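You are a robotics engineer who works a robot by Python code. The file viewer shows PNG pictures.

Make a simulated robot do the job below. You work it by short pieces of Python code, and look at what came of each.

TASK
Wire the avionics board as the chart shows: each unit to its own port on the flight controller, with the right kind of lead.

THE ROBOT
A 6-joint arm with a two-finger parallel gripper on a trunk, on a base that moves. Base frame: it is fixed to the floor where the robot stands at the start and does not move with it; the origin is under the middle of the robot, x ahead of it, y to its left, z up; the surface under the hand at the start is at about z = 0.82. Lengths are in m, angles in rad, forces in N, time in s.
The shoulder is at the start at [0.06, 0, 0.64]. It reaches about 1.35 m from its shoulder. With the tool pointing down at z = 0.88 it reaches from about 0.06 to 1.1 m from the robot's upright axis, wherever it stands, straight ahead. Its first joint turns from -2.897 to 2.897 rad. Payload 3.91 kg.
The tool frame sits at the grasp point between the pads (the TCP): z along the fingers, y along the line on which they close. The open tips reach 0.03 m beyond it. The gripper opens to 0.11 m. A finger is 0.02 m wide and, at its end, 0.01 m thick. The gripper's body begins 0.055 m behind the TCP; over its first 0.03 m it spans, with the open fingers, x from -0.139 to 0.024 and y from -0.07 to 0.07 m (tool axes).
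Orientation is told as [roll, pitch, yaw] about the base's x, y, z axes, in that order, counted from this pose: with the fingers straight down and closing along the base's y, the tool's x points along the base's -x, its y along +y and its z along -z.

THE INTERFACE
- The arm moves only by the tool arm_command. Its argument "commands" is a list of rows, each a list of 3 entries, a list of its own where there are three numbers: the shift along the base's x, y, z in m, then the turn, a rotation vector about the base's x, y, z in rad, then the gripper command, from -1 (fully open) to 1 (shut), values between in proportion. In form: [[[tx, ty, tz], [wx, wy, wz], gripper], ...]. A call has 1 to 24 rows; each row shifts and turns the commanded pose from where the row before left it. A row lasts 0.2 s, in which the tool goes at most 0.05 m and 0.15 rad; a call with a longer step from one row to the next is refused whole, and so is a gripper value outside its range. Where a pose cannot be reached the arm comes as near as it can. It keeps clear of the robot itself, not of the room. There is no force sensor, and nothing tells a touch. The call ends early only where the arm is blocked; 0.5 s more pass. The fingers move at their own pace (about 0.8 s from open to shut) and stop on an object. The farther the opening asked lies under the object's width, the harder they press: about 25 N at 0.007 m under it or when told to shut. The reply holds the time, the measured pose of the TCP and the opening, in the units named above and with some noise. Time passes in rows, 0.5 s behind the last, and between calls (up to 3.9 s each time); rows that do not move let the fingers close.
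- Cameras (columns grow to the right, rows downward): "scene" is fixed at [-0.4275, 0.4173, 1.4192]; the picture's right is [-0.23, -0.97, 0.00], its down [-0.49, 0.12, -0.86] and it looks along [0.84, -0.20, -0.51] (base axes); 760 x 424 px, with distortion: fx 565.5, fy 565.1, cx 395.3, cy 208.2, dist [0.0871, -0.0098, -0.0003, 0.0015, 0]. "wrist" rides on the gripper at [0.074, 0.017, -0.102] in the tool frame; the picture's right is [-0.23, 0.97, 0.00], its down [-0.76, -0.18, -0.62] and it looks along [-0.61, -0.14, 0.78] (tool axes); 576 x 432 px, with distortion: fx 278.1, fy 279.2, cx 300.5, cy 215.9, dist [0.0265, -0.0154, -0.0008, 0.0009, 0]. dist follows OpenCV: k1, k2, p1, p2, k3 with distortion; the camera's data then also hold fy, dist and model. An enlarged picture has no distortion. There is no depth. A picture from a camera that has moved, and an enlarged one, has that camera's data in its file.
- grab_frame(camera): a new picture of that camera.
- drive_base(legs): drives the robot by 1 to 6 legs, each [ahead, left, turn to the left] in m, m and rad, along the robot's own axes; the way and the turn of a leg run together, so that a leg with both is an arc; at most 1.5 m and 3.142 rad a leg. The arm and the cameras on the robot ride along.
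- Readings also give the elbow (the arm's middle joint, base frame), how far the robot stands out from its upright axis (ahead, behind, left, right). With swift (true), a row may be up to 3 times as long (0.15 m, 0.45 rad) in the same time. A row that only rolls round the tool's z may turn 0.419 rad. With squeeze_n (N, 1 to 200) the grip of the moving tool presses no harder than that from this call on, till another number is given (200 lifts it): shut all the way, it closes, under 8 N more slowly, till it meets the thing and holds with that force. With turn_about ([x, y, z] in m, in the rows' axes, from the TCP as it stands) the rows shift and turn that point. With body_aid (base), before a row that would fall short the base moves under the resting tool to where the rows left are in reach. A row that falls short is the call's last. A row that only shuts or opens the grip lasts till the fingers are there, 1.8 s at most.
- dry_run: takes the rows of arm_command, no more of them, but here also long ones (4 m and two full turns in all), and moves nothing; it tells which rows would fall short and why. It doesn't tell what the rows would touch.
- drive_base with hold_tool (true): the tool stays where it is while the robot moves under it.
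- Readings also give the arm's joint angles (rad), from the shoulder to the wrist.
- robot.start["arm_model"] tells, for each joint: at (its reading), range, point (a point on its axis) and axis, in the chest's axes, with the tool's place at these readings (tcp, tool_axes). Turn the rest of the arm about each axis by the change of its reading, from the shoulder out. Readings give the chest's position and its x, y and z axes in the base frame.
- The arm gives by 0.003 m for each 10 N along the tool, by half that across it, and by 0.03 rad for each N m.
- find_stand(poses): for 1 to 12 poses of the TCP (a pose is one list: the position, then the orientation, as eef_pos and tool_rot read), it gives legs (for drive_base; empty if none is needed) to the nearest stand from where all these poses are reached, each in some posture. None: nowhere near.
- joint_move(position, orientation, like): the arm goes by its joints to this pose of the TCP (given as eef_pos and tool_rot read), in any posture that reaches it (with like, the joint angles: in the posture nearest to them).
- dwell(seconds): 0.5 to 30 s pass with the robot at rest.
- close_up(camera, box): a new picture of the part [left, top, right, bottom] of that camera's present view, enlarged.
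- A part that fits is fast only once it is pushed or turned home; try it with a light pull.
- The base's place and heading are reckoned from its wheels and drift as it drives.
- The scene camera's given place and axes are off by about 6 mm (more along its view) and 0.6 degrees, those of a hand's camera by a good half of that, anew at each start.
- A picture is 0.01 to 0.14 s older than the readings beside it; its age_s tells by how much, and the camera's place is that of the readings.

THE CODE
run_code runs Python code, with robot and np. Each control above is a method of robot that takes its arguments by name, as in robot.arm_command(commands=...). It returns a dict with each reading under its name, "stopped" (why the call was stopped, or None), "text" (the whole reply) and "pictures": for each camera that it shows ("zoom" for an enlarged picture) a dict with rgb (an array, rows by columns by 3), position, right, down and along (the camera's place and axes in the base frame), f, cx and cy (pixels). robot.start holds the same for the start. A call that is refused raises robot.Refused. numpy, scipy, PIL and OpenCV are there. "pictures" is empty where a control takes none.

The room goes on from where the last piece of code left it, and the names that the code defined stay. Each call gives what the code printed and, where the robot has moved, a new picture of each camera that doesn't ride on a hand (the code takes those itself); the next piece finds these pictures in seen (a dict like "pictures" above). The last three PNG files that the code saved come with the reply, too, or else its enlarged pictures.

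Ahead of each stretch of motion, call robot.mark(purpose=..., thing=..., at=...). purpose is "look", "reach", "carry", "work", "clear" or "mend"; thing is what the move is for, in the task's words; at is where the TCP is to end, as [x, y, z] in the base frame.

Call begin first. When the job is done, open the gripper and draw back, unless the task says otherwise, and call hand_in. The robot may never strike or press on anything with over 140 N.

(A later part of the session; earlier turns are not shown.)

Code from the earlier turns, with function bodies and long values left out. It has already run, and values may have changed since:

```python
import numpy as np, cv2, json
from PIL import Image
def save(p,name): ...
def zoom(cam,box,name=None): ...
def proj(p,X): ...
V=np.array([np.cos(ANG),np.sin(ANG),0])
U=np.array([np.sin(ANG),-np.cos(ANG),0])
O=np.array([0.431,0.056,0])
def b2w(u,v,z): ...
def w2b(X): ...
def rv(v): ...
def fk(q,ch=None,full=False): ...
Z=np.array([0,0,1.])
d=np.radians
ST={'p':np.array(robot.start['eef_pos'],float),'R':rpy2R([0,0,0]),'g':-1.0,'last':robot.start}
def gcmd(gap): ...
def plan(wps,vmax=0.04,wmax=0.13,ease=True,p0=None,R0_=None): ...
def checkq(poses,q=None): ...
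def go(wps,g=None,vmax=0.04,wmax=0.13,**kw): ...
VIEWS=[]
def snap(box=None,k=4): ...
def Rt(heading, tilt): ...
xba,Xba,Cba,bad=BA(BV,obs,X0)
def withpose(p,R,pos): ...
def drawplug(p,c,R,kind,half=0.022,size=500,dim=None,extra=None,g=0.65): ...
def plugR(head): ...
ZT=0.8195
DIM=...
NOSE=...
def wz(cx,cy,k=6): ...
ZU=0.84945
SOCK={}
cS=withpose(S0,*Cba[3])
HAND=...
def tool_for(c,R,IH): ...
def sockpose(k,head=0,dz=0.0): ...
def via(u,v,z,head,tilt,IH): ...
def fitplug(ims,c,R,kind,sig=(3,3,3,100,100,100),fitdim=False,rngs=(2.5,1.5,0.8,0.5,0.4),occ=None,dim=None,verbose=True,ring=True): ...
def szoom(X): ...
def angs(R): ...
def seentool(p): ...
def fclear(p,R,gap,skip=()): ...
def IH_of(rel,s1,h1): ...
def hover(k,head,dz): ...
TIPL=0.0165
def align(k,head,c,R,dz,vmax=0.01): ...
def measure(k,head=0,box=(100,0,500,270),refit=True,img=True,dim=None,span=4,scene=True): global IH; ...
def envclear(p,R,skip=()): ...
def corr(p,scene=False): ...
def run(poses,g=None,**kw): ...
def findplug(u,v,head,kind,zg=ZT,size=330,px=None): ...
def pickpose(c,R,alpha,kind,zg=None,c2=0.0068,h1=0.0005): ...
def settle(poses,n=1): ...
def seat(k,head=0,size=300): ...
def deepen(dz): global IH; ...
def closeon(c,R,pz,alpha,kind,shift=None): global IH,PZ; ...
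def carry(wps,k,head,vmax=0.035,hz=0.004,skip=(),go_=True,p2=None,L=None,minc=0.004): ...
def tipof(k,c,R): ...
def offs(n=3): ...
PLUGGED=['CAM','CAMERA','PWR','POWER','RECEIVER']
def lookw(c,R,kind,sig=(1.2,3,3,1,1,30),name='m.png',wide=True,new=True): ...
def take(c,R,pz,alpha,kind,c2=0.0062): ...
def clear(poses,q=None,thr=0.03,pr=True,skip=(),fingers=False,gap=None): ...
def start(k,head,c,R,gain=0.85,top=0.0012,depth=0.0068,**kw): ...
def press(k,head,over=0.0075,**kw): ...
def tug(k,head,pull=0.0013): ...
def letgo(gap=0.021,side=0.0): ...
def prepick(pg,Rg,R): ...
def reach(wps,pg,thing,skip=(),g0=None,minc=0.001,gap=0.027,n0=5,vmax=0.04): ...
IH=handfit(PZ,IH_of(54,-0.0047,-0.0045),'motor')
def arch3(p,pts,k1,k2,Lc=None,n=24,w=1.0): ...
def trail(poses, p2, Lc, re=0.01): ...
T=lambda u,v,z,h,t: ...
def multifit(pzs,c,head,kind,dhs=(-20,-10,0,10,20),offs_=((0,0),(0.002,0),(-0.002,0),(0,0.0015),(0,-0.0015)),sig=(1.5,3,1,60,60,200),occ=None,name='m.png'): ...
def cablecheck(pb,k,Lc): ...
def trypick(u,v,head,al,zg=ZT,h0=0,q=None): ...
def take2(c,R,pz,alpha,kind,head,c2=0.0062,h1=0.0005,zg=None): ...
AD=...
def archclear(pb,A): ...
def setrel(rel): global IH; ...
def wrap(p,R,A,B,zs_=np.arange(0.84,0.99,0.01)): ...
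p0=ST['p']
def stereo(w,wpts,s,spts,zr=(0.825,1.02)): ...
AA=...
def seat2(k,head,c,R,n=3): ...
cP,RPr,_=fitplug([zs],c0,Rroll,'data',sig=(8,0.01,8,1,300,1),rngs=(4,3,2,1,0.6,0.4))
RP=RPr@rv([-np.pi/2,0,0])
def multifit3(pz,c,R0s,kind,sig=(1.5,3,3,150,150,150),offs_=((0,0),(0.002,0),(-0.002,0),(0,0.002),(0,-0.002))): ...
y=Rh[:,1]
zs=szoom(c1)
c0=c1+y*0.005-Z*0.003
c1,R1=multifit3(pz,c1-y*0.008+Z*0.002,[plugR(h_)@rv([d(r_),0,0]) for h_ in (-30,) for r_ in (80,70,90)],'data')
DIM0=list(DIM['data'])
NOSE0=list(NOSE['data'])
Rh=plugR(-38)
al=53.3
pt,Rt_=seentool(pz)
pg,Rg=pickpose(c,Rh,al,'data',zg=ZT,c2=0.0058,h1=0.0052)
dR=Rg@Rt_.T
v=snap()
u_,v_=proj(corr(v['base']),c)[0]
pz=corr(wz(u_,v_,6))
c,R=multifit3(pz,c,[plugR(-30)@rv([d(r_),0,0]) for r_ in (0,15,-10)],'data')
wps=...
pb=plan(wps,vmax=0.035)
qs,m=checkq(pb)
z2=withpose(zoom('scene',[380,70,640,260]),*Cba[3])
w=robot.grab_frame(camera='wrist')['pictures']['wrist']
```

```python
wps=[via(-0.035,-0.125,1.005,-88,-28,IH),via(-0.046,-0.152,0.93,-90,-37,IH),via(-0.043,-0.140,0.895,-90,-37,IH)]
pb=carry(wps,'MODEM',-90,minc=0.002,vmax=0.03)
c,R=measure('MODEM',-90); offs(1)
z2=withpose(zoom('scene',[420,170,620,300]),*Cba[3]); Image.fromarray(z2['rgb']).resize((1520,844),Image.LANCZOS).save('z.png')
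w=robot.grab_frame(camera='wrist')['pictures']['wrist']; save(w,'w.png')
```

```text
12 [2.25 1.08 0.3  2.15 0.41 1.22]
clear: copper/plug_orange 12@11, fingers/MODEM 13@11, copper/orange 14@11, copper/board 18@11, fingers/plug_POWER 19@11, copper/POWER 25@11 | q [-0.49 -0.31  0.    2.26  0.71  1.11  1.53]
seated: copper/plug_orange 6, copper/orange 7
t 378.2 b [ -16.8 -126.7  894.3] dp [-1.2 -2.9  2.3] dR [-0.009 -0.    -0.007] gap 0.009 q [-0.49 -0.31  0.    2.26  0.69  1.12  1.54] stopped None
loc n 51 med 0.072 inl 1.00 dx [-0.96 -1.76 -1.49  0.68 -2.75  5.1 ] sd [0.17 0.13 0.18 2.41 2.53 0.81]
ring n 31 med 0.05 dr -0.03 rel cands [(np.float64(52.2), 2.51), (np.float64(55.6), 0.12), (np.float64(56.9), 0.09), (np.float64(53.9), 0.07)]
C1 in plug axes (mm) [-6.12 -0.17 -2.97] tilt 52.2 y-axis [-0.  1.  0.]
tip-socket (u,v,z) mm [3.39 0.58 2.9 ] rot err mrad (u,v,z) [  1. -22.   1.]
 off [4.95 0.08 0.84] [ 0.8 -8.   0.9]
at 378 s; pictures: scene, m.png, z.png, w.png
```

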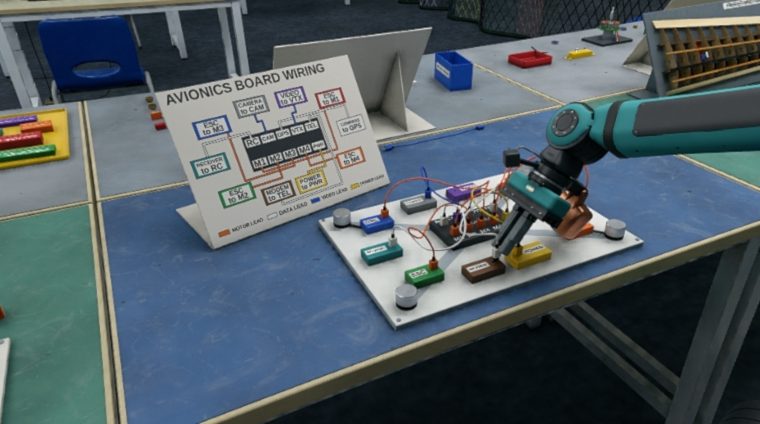

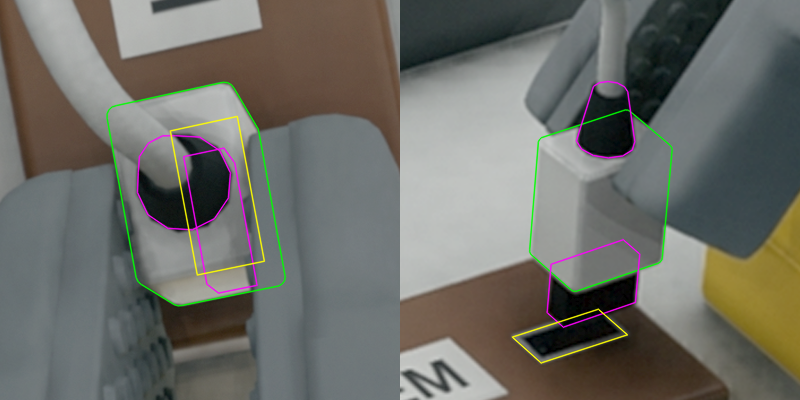

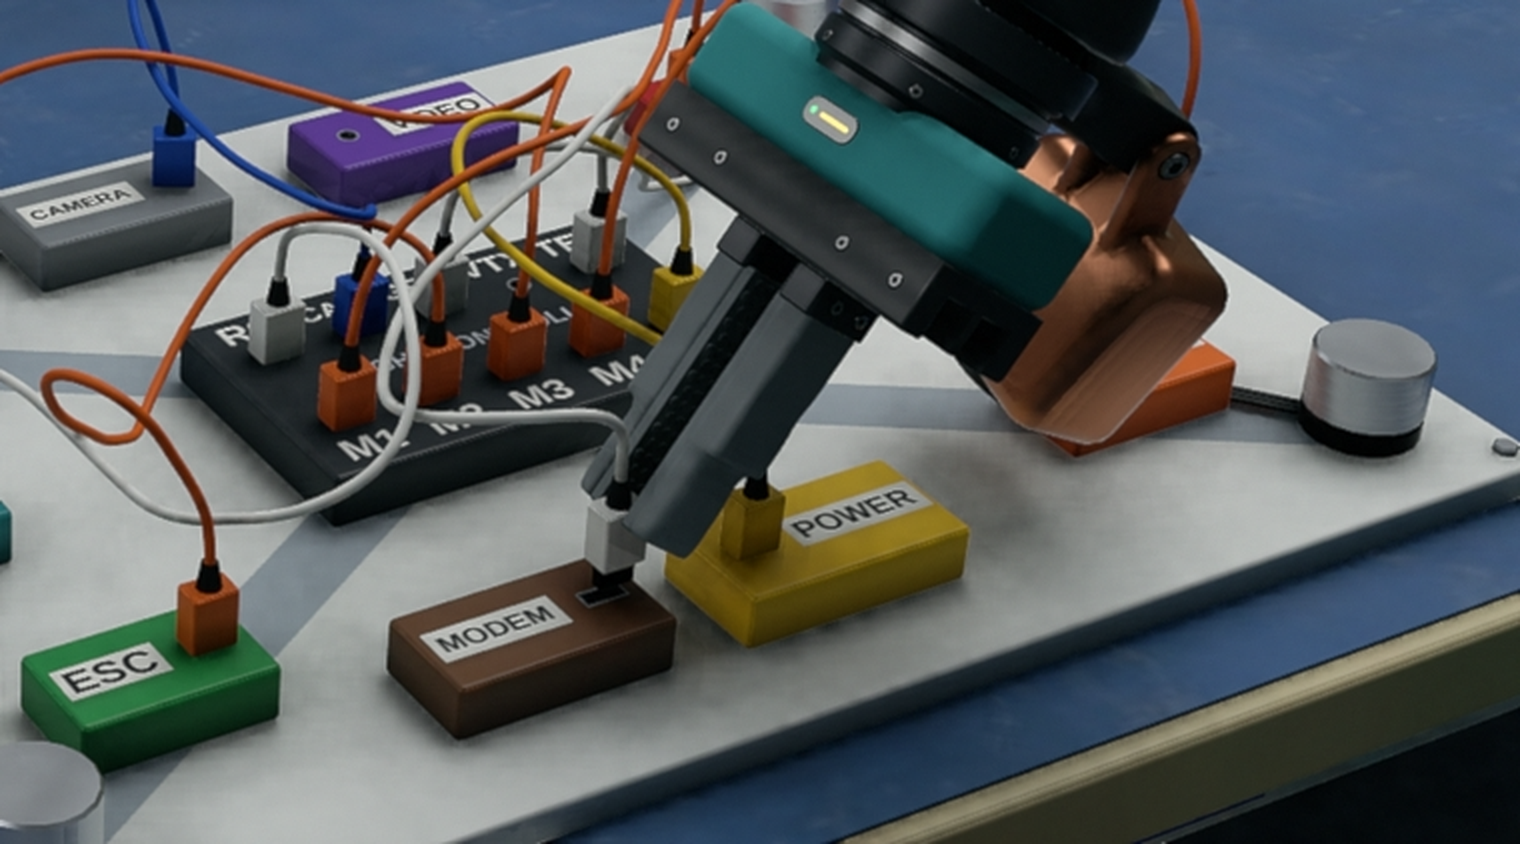

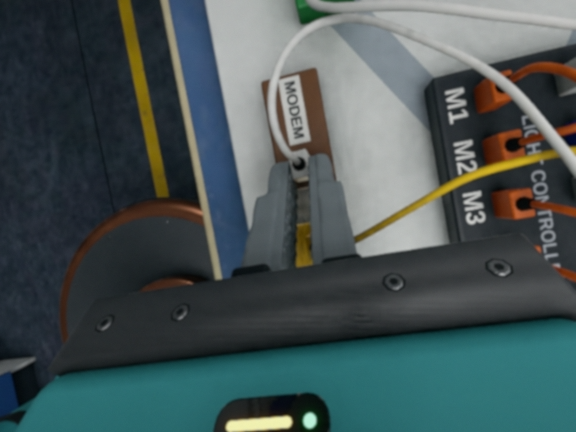

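```python
p,R2,_=align('MODEM',-90,c,R,0.0022); e=(c+R[:,0]*TIPL-b2w(*SOCK['MODEM'][:2],ZU))*[1,1,0]
run([(p+0.08*e,R2)]*2); c,R=measure('MODEM',-90); offs(1); print(envclear(*tool_for(*sockpose('MODEM',-90),IH)))
t=tipof('MODEM',c,R)
if np.hypot(*t[:2])<2.0:
    c,R=start('MODEM',-90,c,R,gain=0.9)
    if tipof('MODEM',c,R)[2]<-1.5: c,R=press('MODEM',-90,over=0.008)
    print(envclear(*seentool(VIEWS[-1]['pz'])))
```

```text
t 378.9 b [ -20.7 -128.8  893.6] dp [-3.1 -1.7  2.8] dR [-0.011  0.002 -0.004] gap 0.009 q [-0.49 -0.31  0.    2.27  0.72  1.12  1.53] stopped None
loc n 50 med 0.074 inl 1.00 dx [ 0.09 -2.57 -0.28  0.86 -2.95  4.88] sd [0.17 0.13 0.18 2.39 2.5  0.82]
ring n 31 med 0.05 dr -0.03 rel cands [(np.float64(52.1), 3.39), (np.float64(56.0), 0.13), (np.float64(50.8), 0.1), (np.float64(48.5), 0.1)]
C1 in plug axes (mm) [-6.13 -0.17 -2.97] tilt 52.1 y-axis [-0.  1.  0.]
tip-socket (u,v,z) mm [-0.05 -0.88  1.99] rot err mrad (u,v,z) [-1. -2.  1.]
 off [ 4.58 -0.85  0.63] [ 0.1 -8.2  2.2]
copper/plug_orange 5, copper/board 6
t 380.3 b [ -18.6 -127.6  888.2] dp [-2.  -4.5  6. ] dR [ 0.004  0.004 -0.005] gap 0.009 q [-0.49 -0.31  0.    2.27  0.73  1.11  1.52] stopped None
loc n 49 med 0.074 inl 1.00 dx [-0.01 -1.42 -0.87  0.98 -2.82  4.64] sd [0.16 0.12 0.18 2.39 2.5  0.84]
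ring n 31 med 0.05 dr -0.03 rel cands [(np.float64(52.1), 3.05), (np.float64(50.5), 0.42), (np.float64(48.4), 0.13), (np.float64(49.1), 0.06)]
C1 in plug axes (mm) [-6.13 -0.17 -2.97] tilt 52.1 y-axis [-0.  1. -0.]
tip-socket (u,v,z) mm [-0.08  0.34 -2.99] rot err mrad (u,v,z) [-1.  2.  1.]
 off [ 5.2  -0.43  4.48] [-1.1  2.8  2.8]
t 381.6 b [ -20.4 -127.2  882.9] dp [-1.8 -3.6  9.3] dR [ 0.007  0.007 -0.002] gap 0.009 q [-0.49 -0.3   0.    2.28  0.73  1.1   1.51] stopped None
loc n 49 med 0.070 inl 1.00 dx [ 0.16 -1.   -0.53  1.21 -2.87  5.01] sd [0.15 0.11 0.18 2.36 2.48 0.85]
ring n 31 med 0.05 dr -0.03 rel cands [(np.float64(52.1), 2.72), (np.float64(50.6), 0.24), (np.float64(50.1), 0.15), (np.float64(49.6), 0.14)]
C1 in plug axes (mm) [-6.13 -0.17 -2.97] tilt 52.1 y-axis [-0.  1. -0.]
tip-socket (u,v,z) mm [-0.18  0.31 -7.76] rot err mrad (u,v,z) [ 0. -1. -0.]
 off [ 5.77 -0.45  8.54] [0.5 9.  2. ]
copper/plug_orange 5, copper/board 6
at 382 s; pictures: scene, m.png
```

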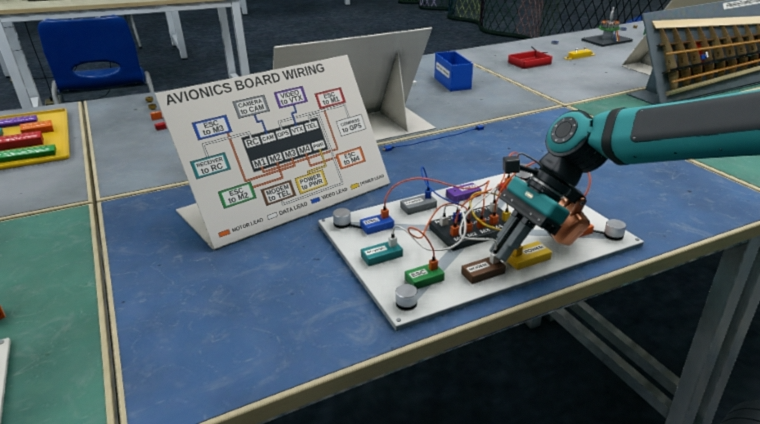

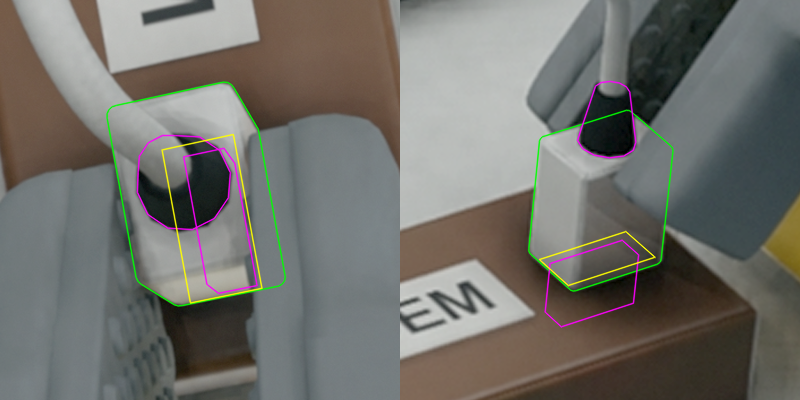

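```python
c,R=tug('MODEM',-90)
assert tipof('MODEM',c,R)[2]<-7.0
PLUGGED.append('MODEM'); letgo(0.019)
DIM['data']=DIM0; NOSE['data']=NOSE0
c0=b2w(0.034,0.436,ZT+0.005); zs=szoom(c0); cP,RP,_=fitplug([zs],c0,plugR(90),'video',sig=(8,8,0.01,1,1,40),rngs=(4,3,2,1,0.6,0.4)); print(np.round(w2b(cP)*1e3,1),angs(RP)); Image.fromarray(drawplug(zs,cP,RP,'video',size=330)).save('m.png')
EOFF=U*0.0018+Z*0.0016; pg,Rg=pickpose(cP,RP,54,'video',c2=0.0063)
p0=ST['p']
wps=[(p0+Z*0.03+U*0.003-V*0.002,ST['R'],0.018),T(-0.012,-0.145,0.985,-84,-30),T(0.0,-0.05,1.09,-40,-5),T(0.04,0.15,1.085,25,20),T(0.06,0.335,1.0,72,42)]
pb=plan(wps+prepick(pg,Rg,RP)); qs,m=checkq(pb); print(len(pb),np.round(m,2)); res=clear(pb,fingers=True,skip=('plug_MODEM',)); print(archclear(pb,AD))
print('VIDEO',envclear(*tool_for(*sockpose('VIDEO',0),IH_of(53,-0.0056,-0.0046))))
PLUGGED.append('VIDEO'); print('VTX',envclear(*tool_for(*sockpose('VTX',0),IH_of(53,-0.0056,-0.0046)))); PLUGGED.remove('VIDEO')
```

```text
t 382.3 b [ -20.4 -127.1  883. ] dp [-2.3 -1.3  0.8] dR [-0.013  0.003 -0.002] gap 0.009 q [-0.49 -0.3   0.    2.28  0.73  1.1   1.51] stopped None
loc n 19 med 0.024 inl 1.00 dx [ 0.02 -2.03 -1.21 -0.06  0.    1.29] sd [0.21 0.22 0.7  2.97 2.99 2.41]
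C1 in plug axes (mm) [-6.13 -0.17 -2.97] tilt 52.1 y-axis [-0.  1. -0.]
tip-socket (u,v,z) mm [ 0.12  0.29 -6.99] rot err mrad (u,v,z) [-6.  2. -1.]
rose 0.77
 off [ 4.49 -0.43  0.09] [-6.3 -9.4  0.8]
Traceback (most recent call last):
  File "code225", line 3, in <module>
    assert tipof('MODEM',c,R)[2]<-7.0
           ^^^^^^^^^^^^^^^^^^^^^^^^^^
AssertionError
at 382 s; pictures: scene, m.png
```

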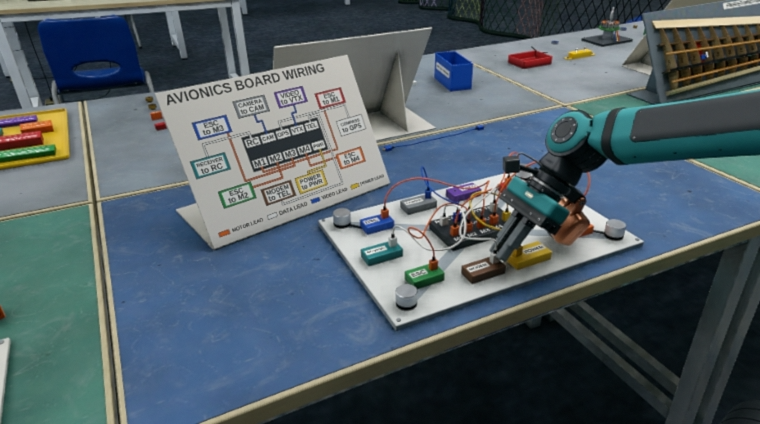

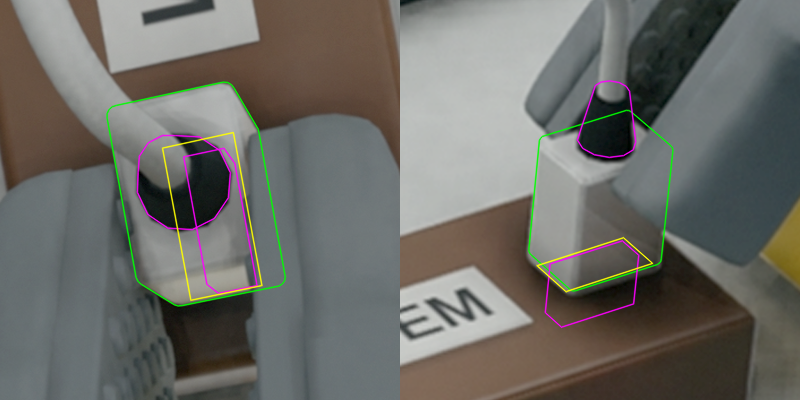

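```python
c,R=measure('MODEM',-90,refit=False); im=seat2('MODEM',-90,c,R,n=2); Image.fromarray(im).save('m.png')
```

```text
loc n 49 med 0.072 inl 1.00 dx [-0.06 -1.8  -1.82  0.56 -2.87  4.04] sd [0.15 0.11 0.18 2.36 2.47 0.85]
C1 in plug axes (mm) [-6.13 -0.17 -2.97] tilt 52.1 y-axis [-0.  1. -0.]
tip-socket (u,v,z) mm [-0.12  0.32 -7.6 ] rot err mrad (u,v,z) [-3.  2.  1.]
MODEM face height [-0.15 -0.15] uv [-0.09  0.27]
at 382 s; pictures: m.png
```

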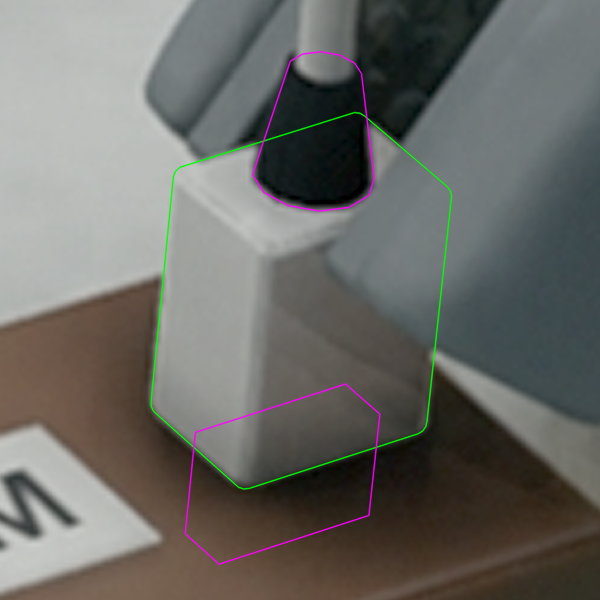

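```python
PLUGGED.append('MODEM'); letgo(0.019)
DIM['data']=DIM0; NOSE['data']=NOSE0
c0=b2w(0.034,0.436,ZT+0.005); zs=szoom(c0); cP,RP,_=fitplug([zs],c0,plugR(90),'video',sig=(8,8,0.01,1,1,40),rngs=(4,3,2,1,0.6,0.4)); print(np.round(w2b(cP)*1e3,1),angs(RP)); Image.fromarray(drawplug(zs,cP,RP,'video',size=330)).save('m.png')
EOFF=U*0.0018+Z*0.0016; pg,Rg=pickpose(cP,RP,54,'video',c2=0.0063)
p0=ST['p']
wps=[(p0+Z*0.03+U*0.003-V*0.002,ST['R'],0.018),T(-0.012,-0.145,0.985,-84,-30),T(0.0,-0.05,1.09,-40,-5),T(0.04,0.15,1.085,25,20),T(0.06,0.335,1.0,72,42)]
pb=plan(wps+prepick(pg,Rg,RP)); qs,m=checkq(pb); print(len(pb),np.round(m,2)); res=clear(pb,fingers=True,skip=('plug_MODEM',)); print(archclear(pb,AD))
print('VIDEO',envclear(*tool_for(*sockpose('VIDEO',0),IH_of(53,-0.0056,-0.0046))))
PLUGGED.append('VIDEO'); print('VTX',envclear(*tool_for(*sockpose('VTX',0),IH_of(53,-0.0056,-0.0046)))); PLUGGED.remove('VIDEO')
```

```text
t 383.0 b [ -19.9 -127.4  883. ] dp [-2.3 -2.1  2. ] dR [-0.01   0.005 -0.001] gap 0.019 q [-0.49 -0.3   0.    2.28  0.73  1.1   1.51] stopped None
fit n [85] [0] med 0.098 inl 0.64 dx [ 2.73  1.07 -0.    0.06 -0.04 19.  ] sd [ 0.08  0.11  0.01  1.    1.   19.01] dr 0.00 
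[ 31.3 434.9 824.5] [91.1 -0.   0. ]
36 [2.24 1.11 0.29 1.91 0.37 1.19]
clear: upper/table 7@35, copper/plug_orange 11@0, fingers/MODEM 12@0, copper/orange 13@0, copper/board 14@0, fingers/table 15@35 | q [-0.21  0.66  0.    1.18  0.95  1.45 -1.81]
{'copper': (np.float64(0.0019), 4)}
VIDEO copper/table 20, copper/chart 34
VTX copper/board 9, copper/VIDEO 10
at 383 s; pictures: scene, m.png
```

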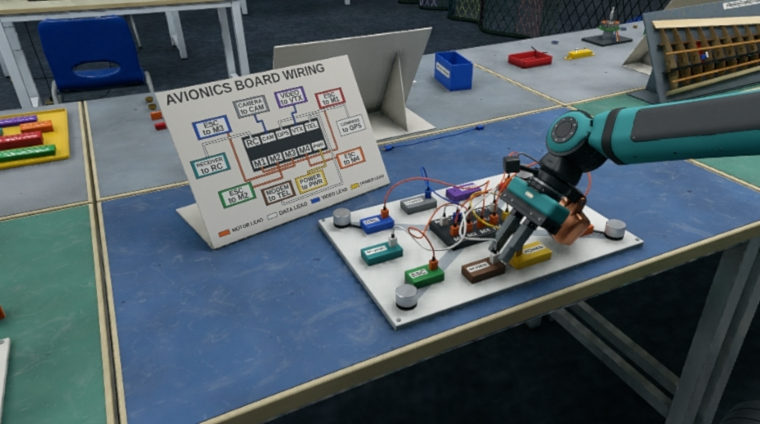

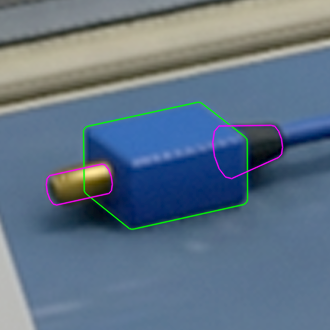

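```python
wps=[(p0+Z*0.032+U*0.004-V*0.003,ST['R'],0.018),T(-0.016,-0.165,0.965,-90,-35),T(-0.012,-0.15,1.06,-76,-17),T(0.005,-0.01,1.11,-32,3),T(0.04,0.18,1.08,30,24),T(0.06,0.345,0.985,76,44)]
pb=plan(wps); qs,m=checkq(pb); print(len(pb),np.round(m,2)); res=clear(pb,fingers=True,skip=('plug_MODEM',)); print(archclear(pb,AD))
assert m.min()>0.05 and min(a for a,n in res.values())>0.008
robot.mark(purpose='reach',thing='blue video lead',at=[float(x) for x in pg])
run(pb,[ST['g']]*6+[gcmd(0.027)]*(len(pb)-6))
im=seat('MODEM',180)
s=robot.grab_frame(camera='scene')['pictures']['scene']; img=cv2.resize(s['rgb'],None,fx=2,fy=2,interpolation=cv2.INTER_CUBIC)
q=np.array(ST['last']['joint angles']); pts=fk(q,full=True)[2]; a,b=pts[1],pts[3]; ax=(b-a)/np.linalg.norm(b-a)
for t in np.linspace(0.1,0.9,9):
    X=a+(b-a)*t; n_=np.cross(ax,X-cS['position']); n_/=np.linalg.norm(n_)
    for rad,col in ((0.075,(255,0,0)),(0.055,(255,255,0)),(0,(255,255,255))):
        for sg in (1,-1):
            uv=proj(cS,X+sg*rad*n_)[0]*2
            if abs(uv).max()<5000: cv2.circle(img,(int(uv[0]),int(uv[1])),3,col,-1)
Image.fromarray(img).save('s.png'); print(np.round(w2b(a)*1e3),np.round(w2b(b)*1e3))
```

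```text
30 [2.21 1.06 0.29 2.08 0.39 1.27]
clear: copper/plug_orange 11@0, fingers/MODEM 11@0, copper/orange 12@0, copper/board 14@0, fingers/plug_POWER 20@0, copper/POWER 22@0 | q [-0.24  0.38  0.    1.35  0.78  1.29 -1.5 ]
{'copper': (np.float64(0.0063), 0)}
t 390.2 b [ 61.  343.9 987.5] dp [-0.9 -1.2  2.5] dR [ 0.003  0.009 -0.001] gap 0.027 q [-0.24  0.37  0.    1.35  0.78  1.29 -1.5 ] stopped None
MODEM face height 0.23 [-0.48  0.04]
[ 203. -502.  640.] [ 201. -241. 1175.]
at 390 s; pictures: scene, s.png
```

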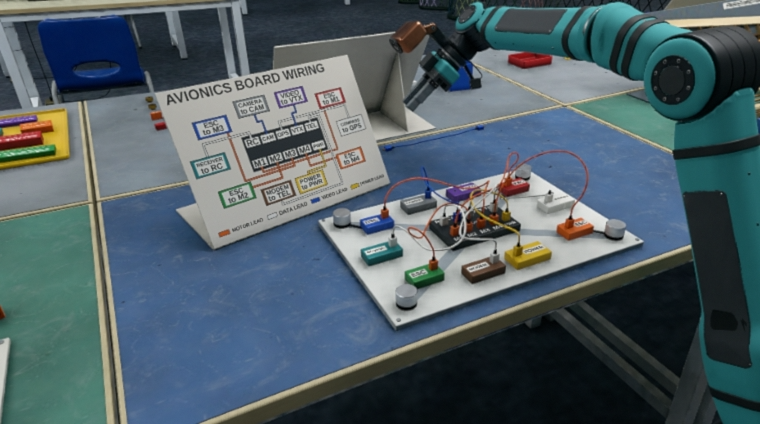

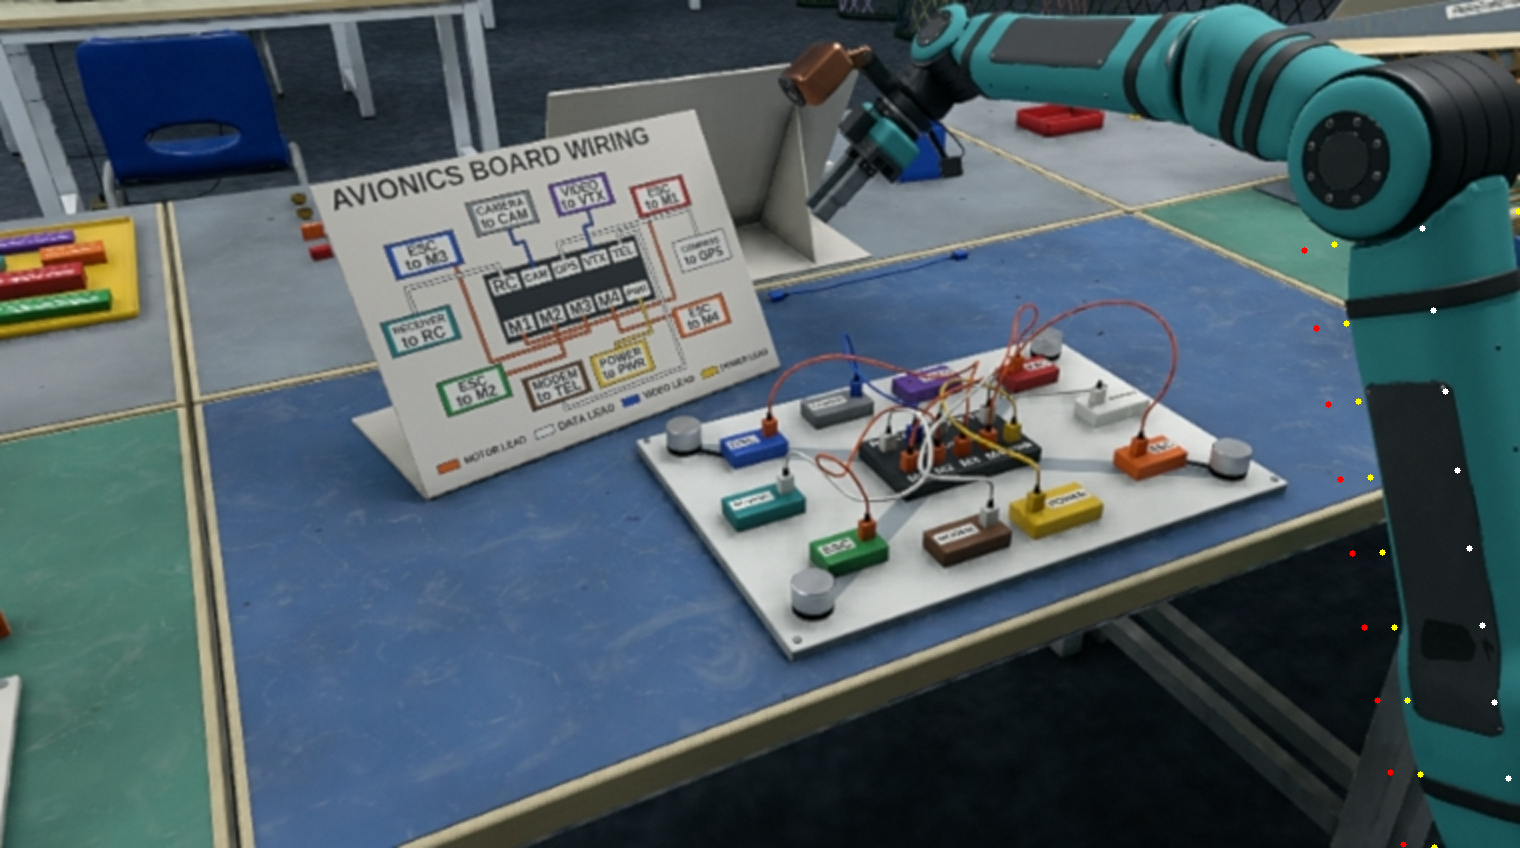

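```python
r=reach([T(0.064,0.415,0.925,88,52)]+prepick(pg,Rg,RP),pg,'blue video lead',n0=1)
c,R,pz=lookw(cP,RP,'video',sig=(1.2,3,3,1,1,60))
```

```text
8 [2.63 1.4  1.12 1.91 0.54 1.19]
clear: upper/table 7@7, fingers/table 15@7, cam/table 25@7 | q [-0.21  0.66  0.    1.18  0.95  1.45 -1.81]
t 392.2 b [ 61.1 434.6 862.3] dp [-0.5 -2.   2.2] dR [ 0.003  0.01  -0.004] gap 0.027 q [-0.21  0.65  0.    1.18  0.96  1.46 -1.8 ] stopped None
scores [np.int64(121)] plug [ 31.2 435.5 824.5] [91.2 -0.   0. ]
C1 in plug axes (mm) [-10.29   1.37  12.88] tilt 54.1 y-axis [0.005 1.    0.01 ]
at 392 s; pictures: scene, m.png
```

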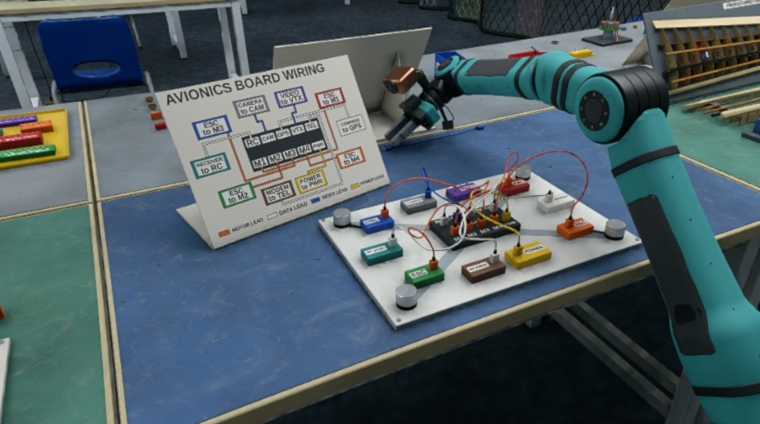

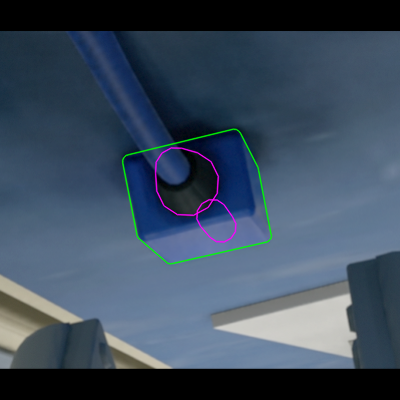

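```python
take(c,R,pz,54,'video'); print(IH[0]*1e3)
```

```text
t 393.0 b [ 56.2 434.3 845.8] dp [-1.8 -2.2  2.9] dR [ 0.01   0.011 -0.001] gap 0.0272 q [-0.22  0.66  0.    1.2   0.96  1.44 -1.84] stopped None
scores [np.int64(115), np.int64(116)] plug [ 31.4 436.  822.7] [91.2 -0.  -0. ]
C1 in plug axes (mm) [-5.34  0.12 -4.25] tilt 54.4 y-axis [-0.004  1.    -0.002]
shift [ 0.2 -0.2 -0.2]
t 393.6 b [ 56.5 433.9 845.8] dp [-2.2 -2.6  2.9] dR [0.01  0.013 0.   ] gap 0.0131 q [-0.22  0.66  0.    1.2   0.96  1.44 -1.84] stopped None
ring n 29 med 0.05 dr 0.06 rel cands [(np.float64(48.3), 1.74), (np.float64(54.3), 0.65), (np.float64(58.0), 0.09), (np.float64(57.5), 0.09)]
C1 in plug axes (mm) [-5.8  -0.03 -4.54] tilt 48.3 y-axis [-0.  1. -0.]
[ 2.74939968  0.02595748 31.30866529]
at 394 s; pictures: scene, m.png
```

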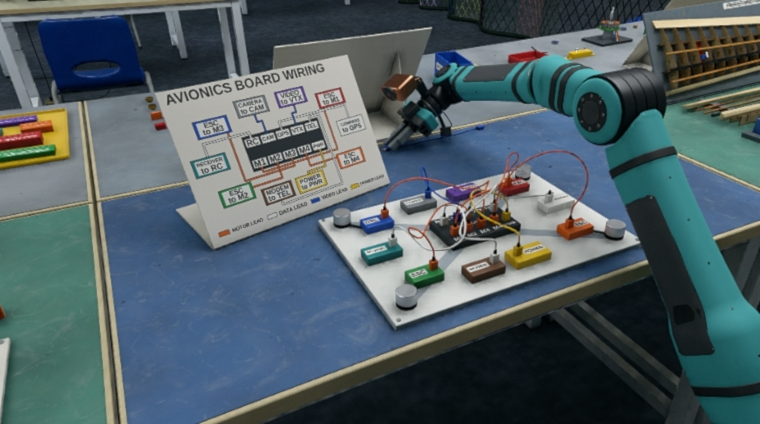

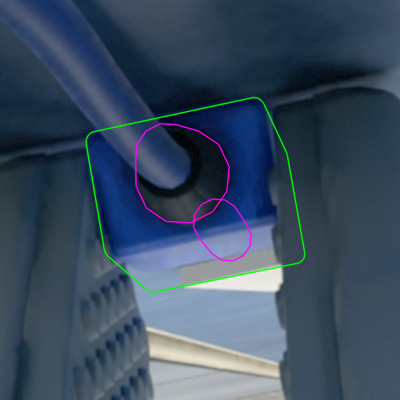

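```python
setrel(54.3); EOFF=U*0.0018+V*0.0005+Z*0.0016
wps=[(ST['p']+Z*0.022+U*0.003,ST['R'],0.02),via(0.058,0.405,0.895,80,44,IH),via(0.075,0.31,0.925,40,14,IH),via(0.058,0.215,0.915,5,-22,IH),via(0.042,0.155,0.893,0,-35.7,IH)]
pb=carry(wps,'VIDEO',0,go_=False,minc=0.003); tr=trail(pb,(0.318,0.4426),0.253)
pb=carry(wps,'VIDEO',0,minc=0.003)
c,R=measure('VIDEO',0); offs(1)
w=robot.grab_frame(camera='wrist')['pictures']['wrist']; save(w,'w.png')
```

```text
23 [2.41 1.4  1.04 1.91 0.08 1.18]
clear: upper/table 5@0, fingers/table 8@0, fingers/VIDEO 13@22, cam/table 19@0 | q [-0.45  0.35  0.    1.52  0.13  1.87  0.22]
seated: copper/table 24, copper/chart 34
plug2 [[318, 443], [318, 443], [318, 443], [310, 440], [293, 431], [275, 419], [258, 407], [243, 394], [225, 377], [200, 349], [178, 322], [178, 322]] end [178. 322.] 
slack [1, 10, 6, -2, -2, -2, -2, -2, -3, -4, -3, 4] cable clear (np.float64(0.038), 'VIDEO', array([178., 322.]))
23 [2.41 1.4  1.04 1.91 0.08 1.18]
clear: upper/table 5@0, fingers/table 8@0, fingers/VIDEO 13@22, cam/table 19@0 | q [-0.45  0.35  0.    1.52  0.13  1.87  0.22]
seated: copper/table 24, copper/chart 34
t 399.1 b [ 35.7 142.4 893.9] dp [-1.9 -2.   1.7] dR [-0.    -0.005 -0.008] gap 0.013 q [-0.45  0.34  0.    1.53  0.13  1.87  0.22] stopped None
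loc n 39 med 0.124 inl 0.90 dx [ 0.93 -1.06  1.43  0.14  2.52  1.5 ] sd [0.12 0.17 0.28 2.21 2.12 0.83]
ring n 30 med 0.05 dr -0.00 rel cands [(np.float64(53.8), 0.73), (np.float64(53.6), 0.72), (np.float64(55.6), 0.11), (np.float64(56.8), 0.09)]
C1 in plug axes (mm) [-5.37 -0.04 -4.12] tilt 53.8 y-axis [-0.  1.  0.]
tip-socket (u,v,z) mm [ 0.43 -0.03  3.8 ] rot err mrad (u,v,z) [ 9. -1. -4.]
 off [2.22 0.34 1.38] [ 0.2 -0.5 -4. ]
at 400 s; pictures: scene, m.png, w.png
```

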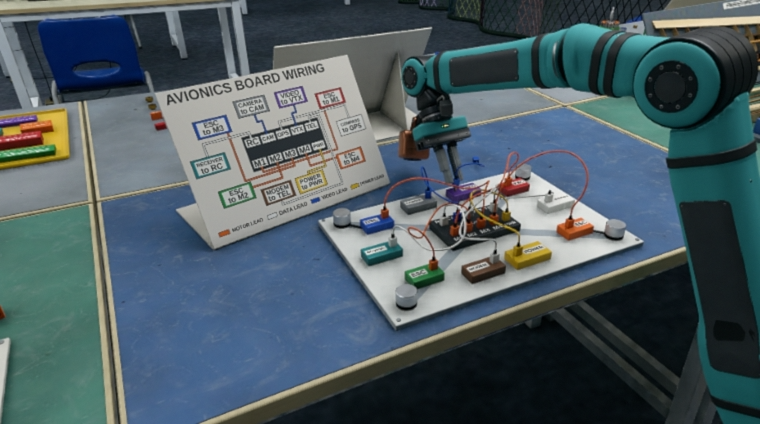

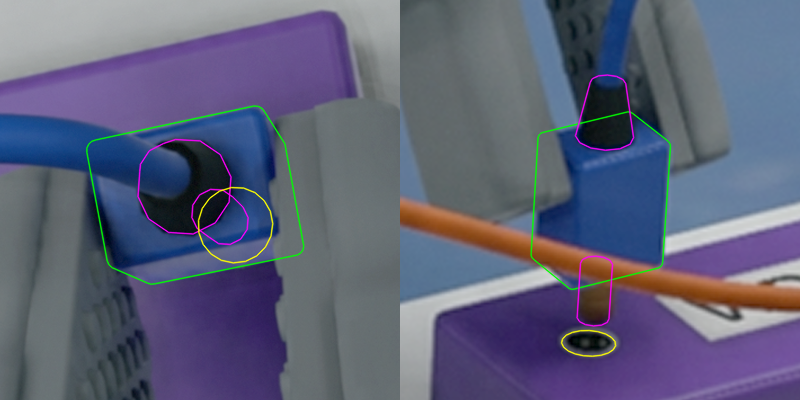

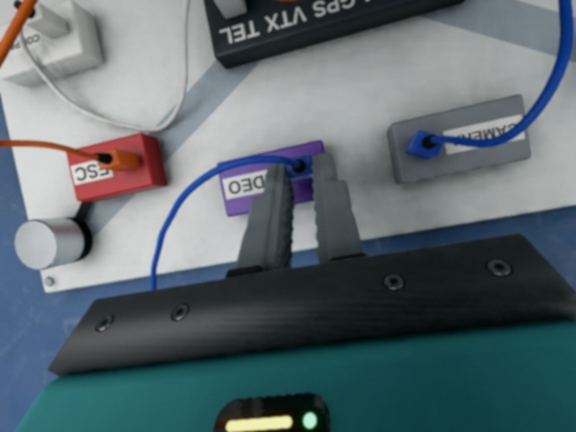

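```python
c,R=start('VIDEO',0,c,R,gain=0.9)
if tipof('VIDEO',c,R)[2]<-1.5: c,R=press('VIDEO',0,over=0.0088)
im=seat2('VIDEO',0,c,R,n=1); Image.fromarray(im).save('z.png')
```

```text
t 401.2 b [ 35.3 143.4 887.5] dp [-0.3 -1.6  5.9] dR [-0.005 -0.001 -0.007] gap 0.013 q [-0.45  0.35  0.    1.54  0.13  1.86  0.22] stopped None
loc n 34 med 0.095 inl 0.94 dx [0.72 1.07 1.21 1.95 0.99 2.36] sd [0.11 0.16 0.29 2.47 2.25 0.89]
ring n 31 med 0.06 dr 0.01 rel cands [(np.float64(53.4), 1.15), (np.float64(55.3), 0.22), (np.float64(57.7), 0.15), (np.float64(50.1), 0.08)]
C1 in plug axes (mm) [-5.39 -0.02 -4.13] tilt 53.4 y-axis [ 0.  1. -0.]
tip-socket (u,v,z) mm [-0.1   0.37 -3.3 ] rot err mrad (u,v,z) [14. -3. -4.]
 off [2.04 1.2  4.89] [-2.4 -3.6 -3.7]
t 402.0 b [ 34.5 143.2 881.6] dp [ 0.5 -0.6  9.3] dR [-0.005  0.007 -0.006] gap 0.013 q [-0.45  0.35  0.    1.54  0.13  1.85  0.22] stopped None
loc n 31 med 0.084 inl 0.97 dx [0.47 0.41 1.54 1.53 0.64 1.98] sd [0.12 0.16 0.32 2.54 2.52 1.08]
ring n 31 med 0.05 dr 0.01 rel cands [(np.float64(53.3), 1.18), (np.float64(55.3), 0.35), (np.float64(49.9), 0.16)]
C1 in plug axes (mm) [-5.4  -0.02 -4.14] tilt 53.3 y-axis [-0.  1. -0.]
tip-socket (u,v,z) mm [-0.11  0.5  -7.56] rot err mrad (u,v,z) [17. -1. -3.]
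 off [ 2.05  2.09 10.28] [-11.4  -1.2  -2.7]
VIDEO face height [-0.35] uv [0.26 0.21]
at 402 s; pictures: scene, m.png, z.png
```

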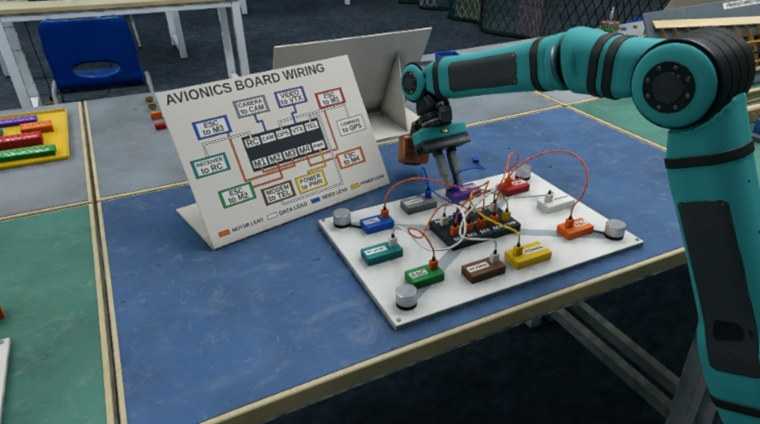

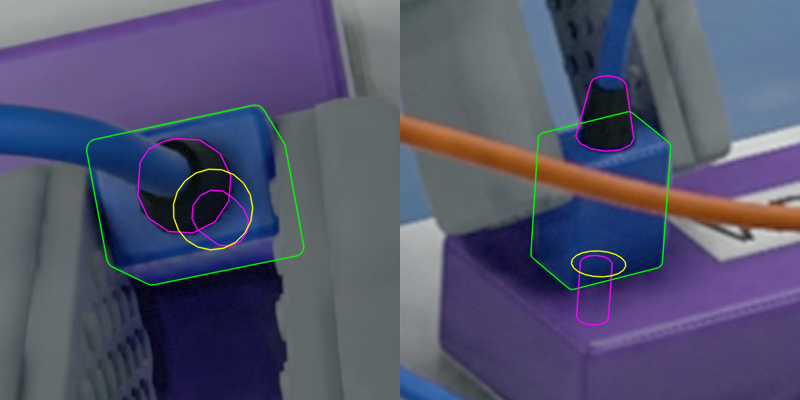

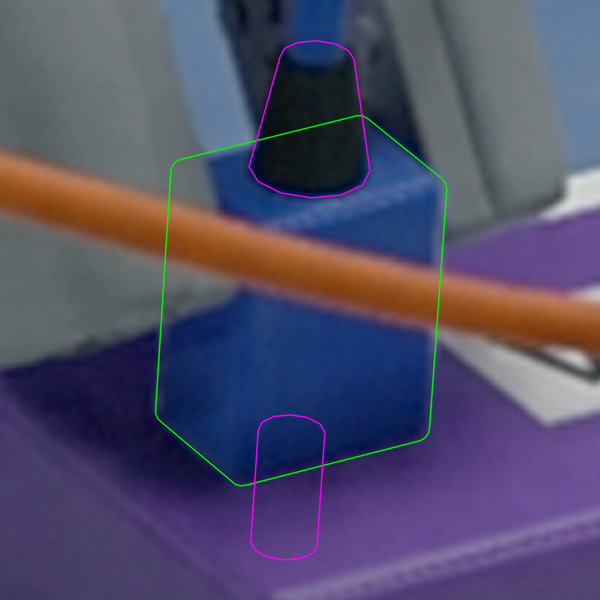

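```python
import inspect
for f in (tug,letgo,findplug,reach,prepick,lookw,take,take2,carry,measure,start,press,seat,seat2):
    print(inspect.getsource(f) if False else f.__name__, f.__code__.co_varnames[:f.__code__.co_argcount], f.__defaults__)
c,R=tug('VIDEO',0)
print(tipof('VIDEO',c,R))
```

```text
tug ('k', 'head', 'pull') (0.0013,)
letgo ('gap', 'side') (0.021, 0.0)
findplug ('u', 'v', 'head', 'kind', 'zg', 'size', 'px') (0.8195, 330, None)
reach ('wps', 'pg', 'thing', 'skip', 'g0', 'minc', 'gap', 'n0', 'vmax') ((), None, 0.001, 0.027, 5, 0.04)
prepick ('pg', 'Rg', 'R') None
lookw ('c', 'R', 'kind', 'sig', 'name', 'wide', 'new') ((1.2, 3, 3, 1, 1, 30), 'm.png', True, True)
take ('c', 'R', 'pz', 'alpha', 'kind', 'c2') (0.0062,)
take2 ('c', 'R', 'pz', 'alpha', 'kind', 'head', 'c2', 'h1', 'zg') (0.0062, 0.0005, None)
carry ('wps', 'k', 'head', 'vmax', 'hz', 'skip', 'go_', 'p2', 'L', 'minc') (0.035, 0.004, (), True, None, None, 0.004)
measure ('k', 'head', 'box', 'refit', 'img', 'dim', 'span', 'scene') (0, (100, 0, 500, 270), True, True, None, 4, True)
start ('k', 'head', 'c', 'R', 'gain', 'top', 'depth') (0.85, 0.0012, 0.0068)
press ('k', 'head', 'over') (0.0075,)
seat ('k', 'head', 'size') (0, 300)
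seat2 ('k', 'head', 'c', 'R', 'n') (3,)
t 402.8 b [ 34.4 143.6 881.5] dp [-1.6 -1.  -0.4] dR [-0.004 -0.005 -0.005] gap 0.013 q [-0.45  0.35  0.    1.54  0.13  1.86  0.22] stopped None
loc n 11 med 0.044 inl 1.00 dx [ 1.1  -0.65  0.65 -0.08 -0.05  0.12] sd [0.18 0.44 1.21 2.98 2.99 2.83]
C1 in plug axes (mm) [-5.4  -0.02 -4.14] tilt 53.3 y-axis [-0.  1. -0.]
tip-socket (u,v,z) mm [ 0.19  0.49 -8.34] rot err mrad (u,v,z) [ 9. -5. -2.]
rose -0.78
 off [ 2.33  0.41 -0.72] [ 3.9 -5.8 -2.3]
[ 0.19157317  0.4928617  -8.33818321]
at 403 s; pictures: scene, m.png
```

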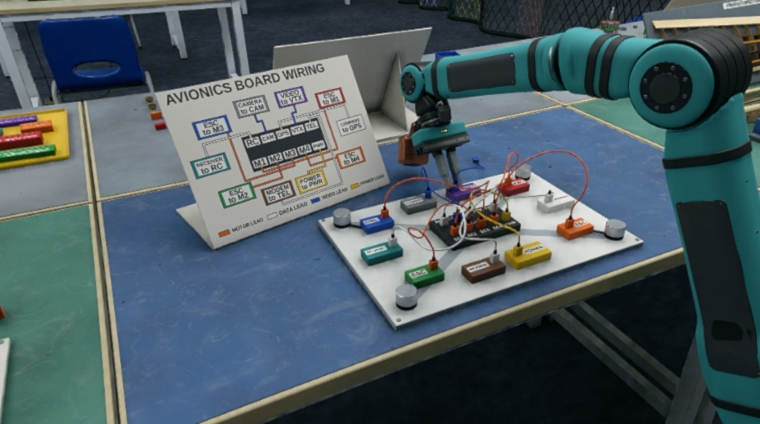

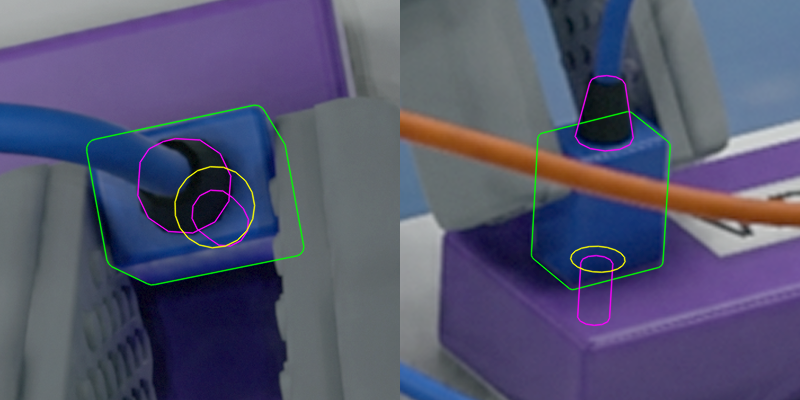

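```python
PLUGGED.append('VIDEO'); letgo(0.022)
print(ST['p'],ST['R'])
cP,RP,im=findplug(0,0,-35,'video',px=(475,160))
print(w2b(cP),RP)
from PIL import Image
Image.fromarray(np.asarray(im)).save('a.png')
z=zoom('scene',[420,135,540,215]); Image.fromarray(z['rgb']).save('b.png')
```

```text
t 403.4 b [ 34.5 143.2 883. ] dp [-1.7 -1.1  2.3] dR [-0.004 -0.003 -0.006] gap 0.0219 q [-0.45  0.35  0.    1.54  0.13  1.86  0.22] stopped None
[0.57997459 0.05702384 0.88066977] [[-0.78495716 -0.23089504 -0.57491715]
 [-0.18661306  0.9729785  -0.13597204]
 [ 0.5907773   0.00055483 -0.80683448]]
fit n [69] [21] med 0.073 inl 0.82 dx [  1.15  -1.83  -0.    -0.04   0.05 134.45] sd [0.14 0.05 0.01 1.   1.   7.38] dr -0.03 
video [192.3 274.5 824.5] [-27.3   0.   -0. ]
[0.19233909 0.27448162 0.82447498] [[ 0.97123878  0.2381076   0.00006071]
 [-0.2381076   0.97123878  0.00001915]
 [-0.00005441 -0.00003305  1.        ]]
at 403 s; pictures: scene, a.png, b.png
```

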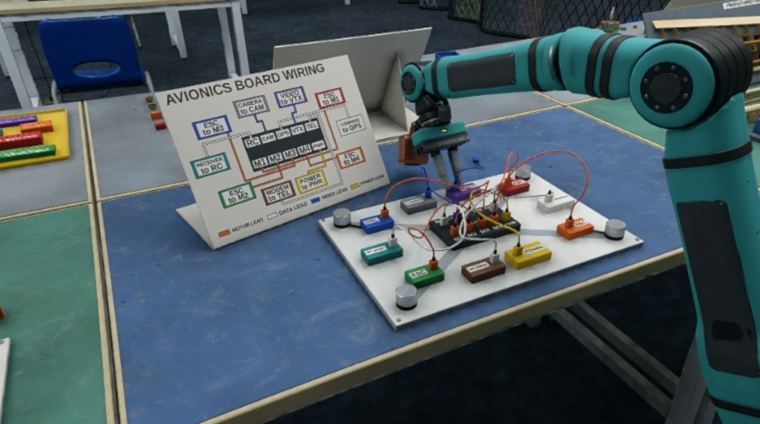

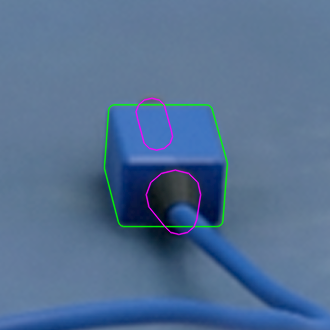

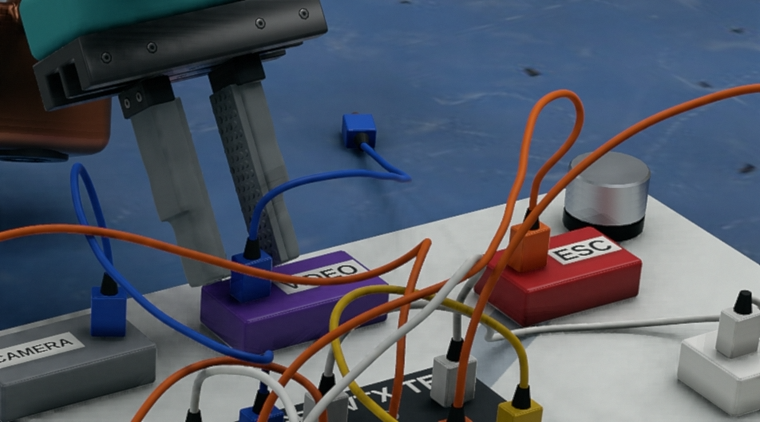

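```python
import dis
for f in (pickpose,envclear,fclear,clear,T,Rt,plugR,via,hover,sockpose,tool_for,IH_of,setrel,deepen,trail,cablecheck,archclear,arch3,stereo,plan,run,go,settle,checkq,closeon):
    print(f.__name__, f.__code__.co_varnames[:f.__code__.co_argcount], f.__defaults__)
print(U,V,Z,O)
Rh=RP.copy()
pg,Rg=pickpose(cP,Rh,54.5,'video',c2=0.0063)
print(w2b(pg),Rg)
B=np.stack([U,V,Z],1)
print('tool axes in board',B.T@Rg)
print('now',B.T@ST['R'])
for w in prepick(pg,Rg,Rh): print(w2b(w[0]),w[2:] )
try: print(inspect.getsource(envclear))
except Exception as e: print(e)
Image.fromarray(np.zeros((8,8,3),np.uint8)).save('a.png')
```

```text
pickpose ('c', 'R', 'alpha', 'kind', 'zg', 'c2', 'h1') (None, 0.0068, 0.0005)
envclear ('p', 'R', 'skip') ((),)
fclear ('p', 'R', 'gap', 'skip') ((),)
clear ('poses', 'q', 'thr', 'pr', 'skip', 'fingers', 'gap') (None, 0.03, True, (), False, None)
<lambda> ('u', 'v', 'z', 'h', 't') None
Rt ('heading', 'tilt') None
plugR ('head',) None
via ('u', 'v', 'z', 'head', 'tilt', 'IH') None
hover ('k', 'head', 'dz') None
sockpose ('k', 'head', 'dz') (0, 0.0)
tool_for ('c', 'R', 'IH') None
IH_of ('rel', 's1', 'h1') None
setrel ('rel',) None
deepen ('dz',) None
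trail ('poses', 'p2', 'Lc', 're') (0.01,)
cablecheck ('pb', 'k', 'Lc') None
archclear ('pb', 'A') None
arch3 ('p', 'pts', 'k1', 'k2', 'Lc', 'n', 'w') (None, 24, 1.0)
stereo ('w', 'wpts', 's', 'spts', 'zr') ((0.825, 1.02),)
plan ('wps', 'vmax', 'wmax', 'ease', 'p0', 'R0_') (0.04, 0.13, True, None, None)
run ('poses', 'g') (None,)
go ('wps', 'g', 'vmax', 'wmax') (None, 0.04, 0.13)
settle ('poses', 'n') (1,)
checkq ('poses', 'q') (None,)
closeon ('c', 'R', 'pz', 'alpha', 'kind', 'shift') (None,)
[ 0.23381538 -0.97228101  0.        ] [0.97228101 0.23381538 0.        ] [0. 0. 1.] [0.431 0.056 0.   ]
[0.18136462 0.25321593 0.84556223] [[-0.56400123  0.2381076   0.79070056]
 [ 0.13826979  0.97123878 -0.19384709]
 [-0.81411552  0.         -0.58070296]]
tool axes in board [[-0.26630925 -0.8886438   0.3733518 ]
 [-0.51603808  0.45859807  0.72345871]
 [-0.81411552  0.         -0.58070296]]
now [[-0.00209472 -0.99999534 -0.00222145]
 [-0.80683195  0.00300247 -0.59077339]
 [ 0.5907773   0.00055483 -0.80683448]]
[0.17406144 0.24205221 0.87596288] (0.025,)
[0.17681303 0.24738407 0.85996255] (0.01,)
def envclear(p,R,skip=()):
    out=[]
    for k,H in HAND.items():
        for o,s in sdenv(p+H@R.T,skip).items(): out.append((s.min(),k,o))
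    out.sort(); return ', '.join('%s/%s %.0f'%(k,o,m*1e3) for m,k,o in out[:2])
at 403 s; pictures: a.png
```

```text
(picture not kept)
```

```python
for k,H in HAND.items(): print(k,H.min(0),H.max(0))
Image.fromarray(np.zeros((8,8,3),np.uint8)).save('a.png')
```

```text
cam [ 0.06204417  0.00240556 -0.12855416] [ 0.10134865  0.03461704 -0.09418979]
body [-0.024 -0.058 -0.095] [ 0.024  0.058 -0.053]
block [-0.047 -0.016 -0.088] [-0.024  0.016 -0.055]
copper [-0.13605748 -0.02424449 -0.119675  ] [-0.09056316  0.05039914 -0.04302594]
at 403 s; pictures: a.png
```

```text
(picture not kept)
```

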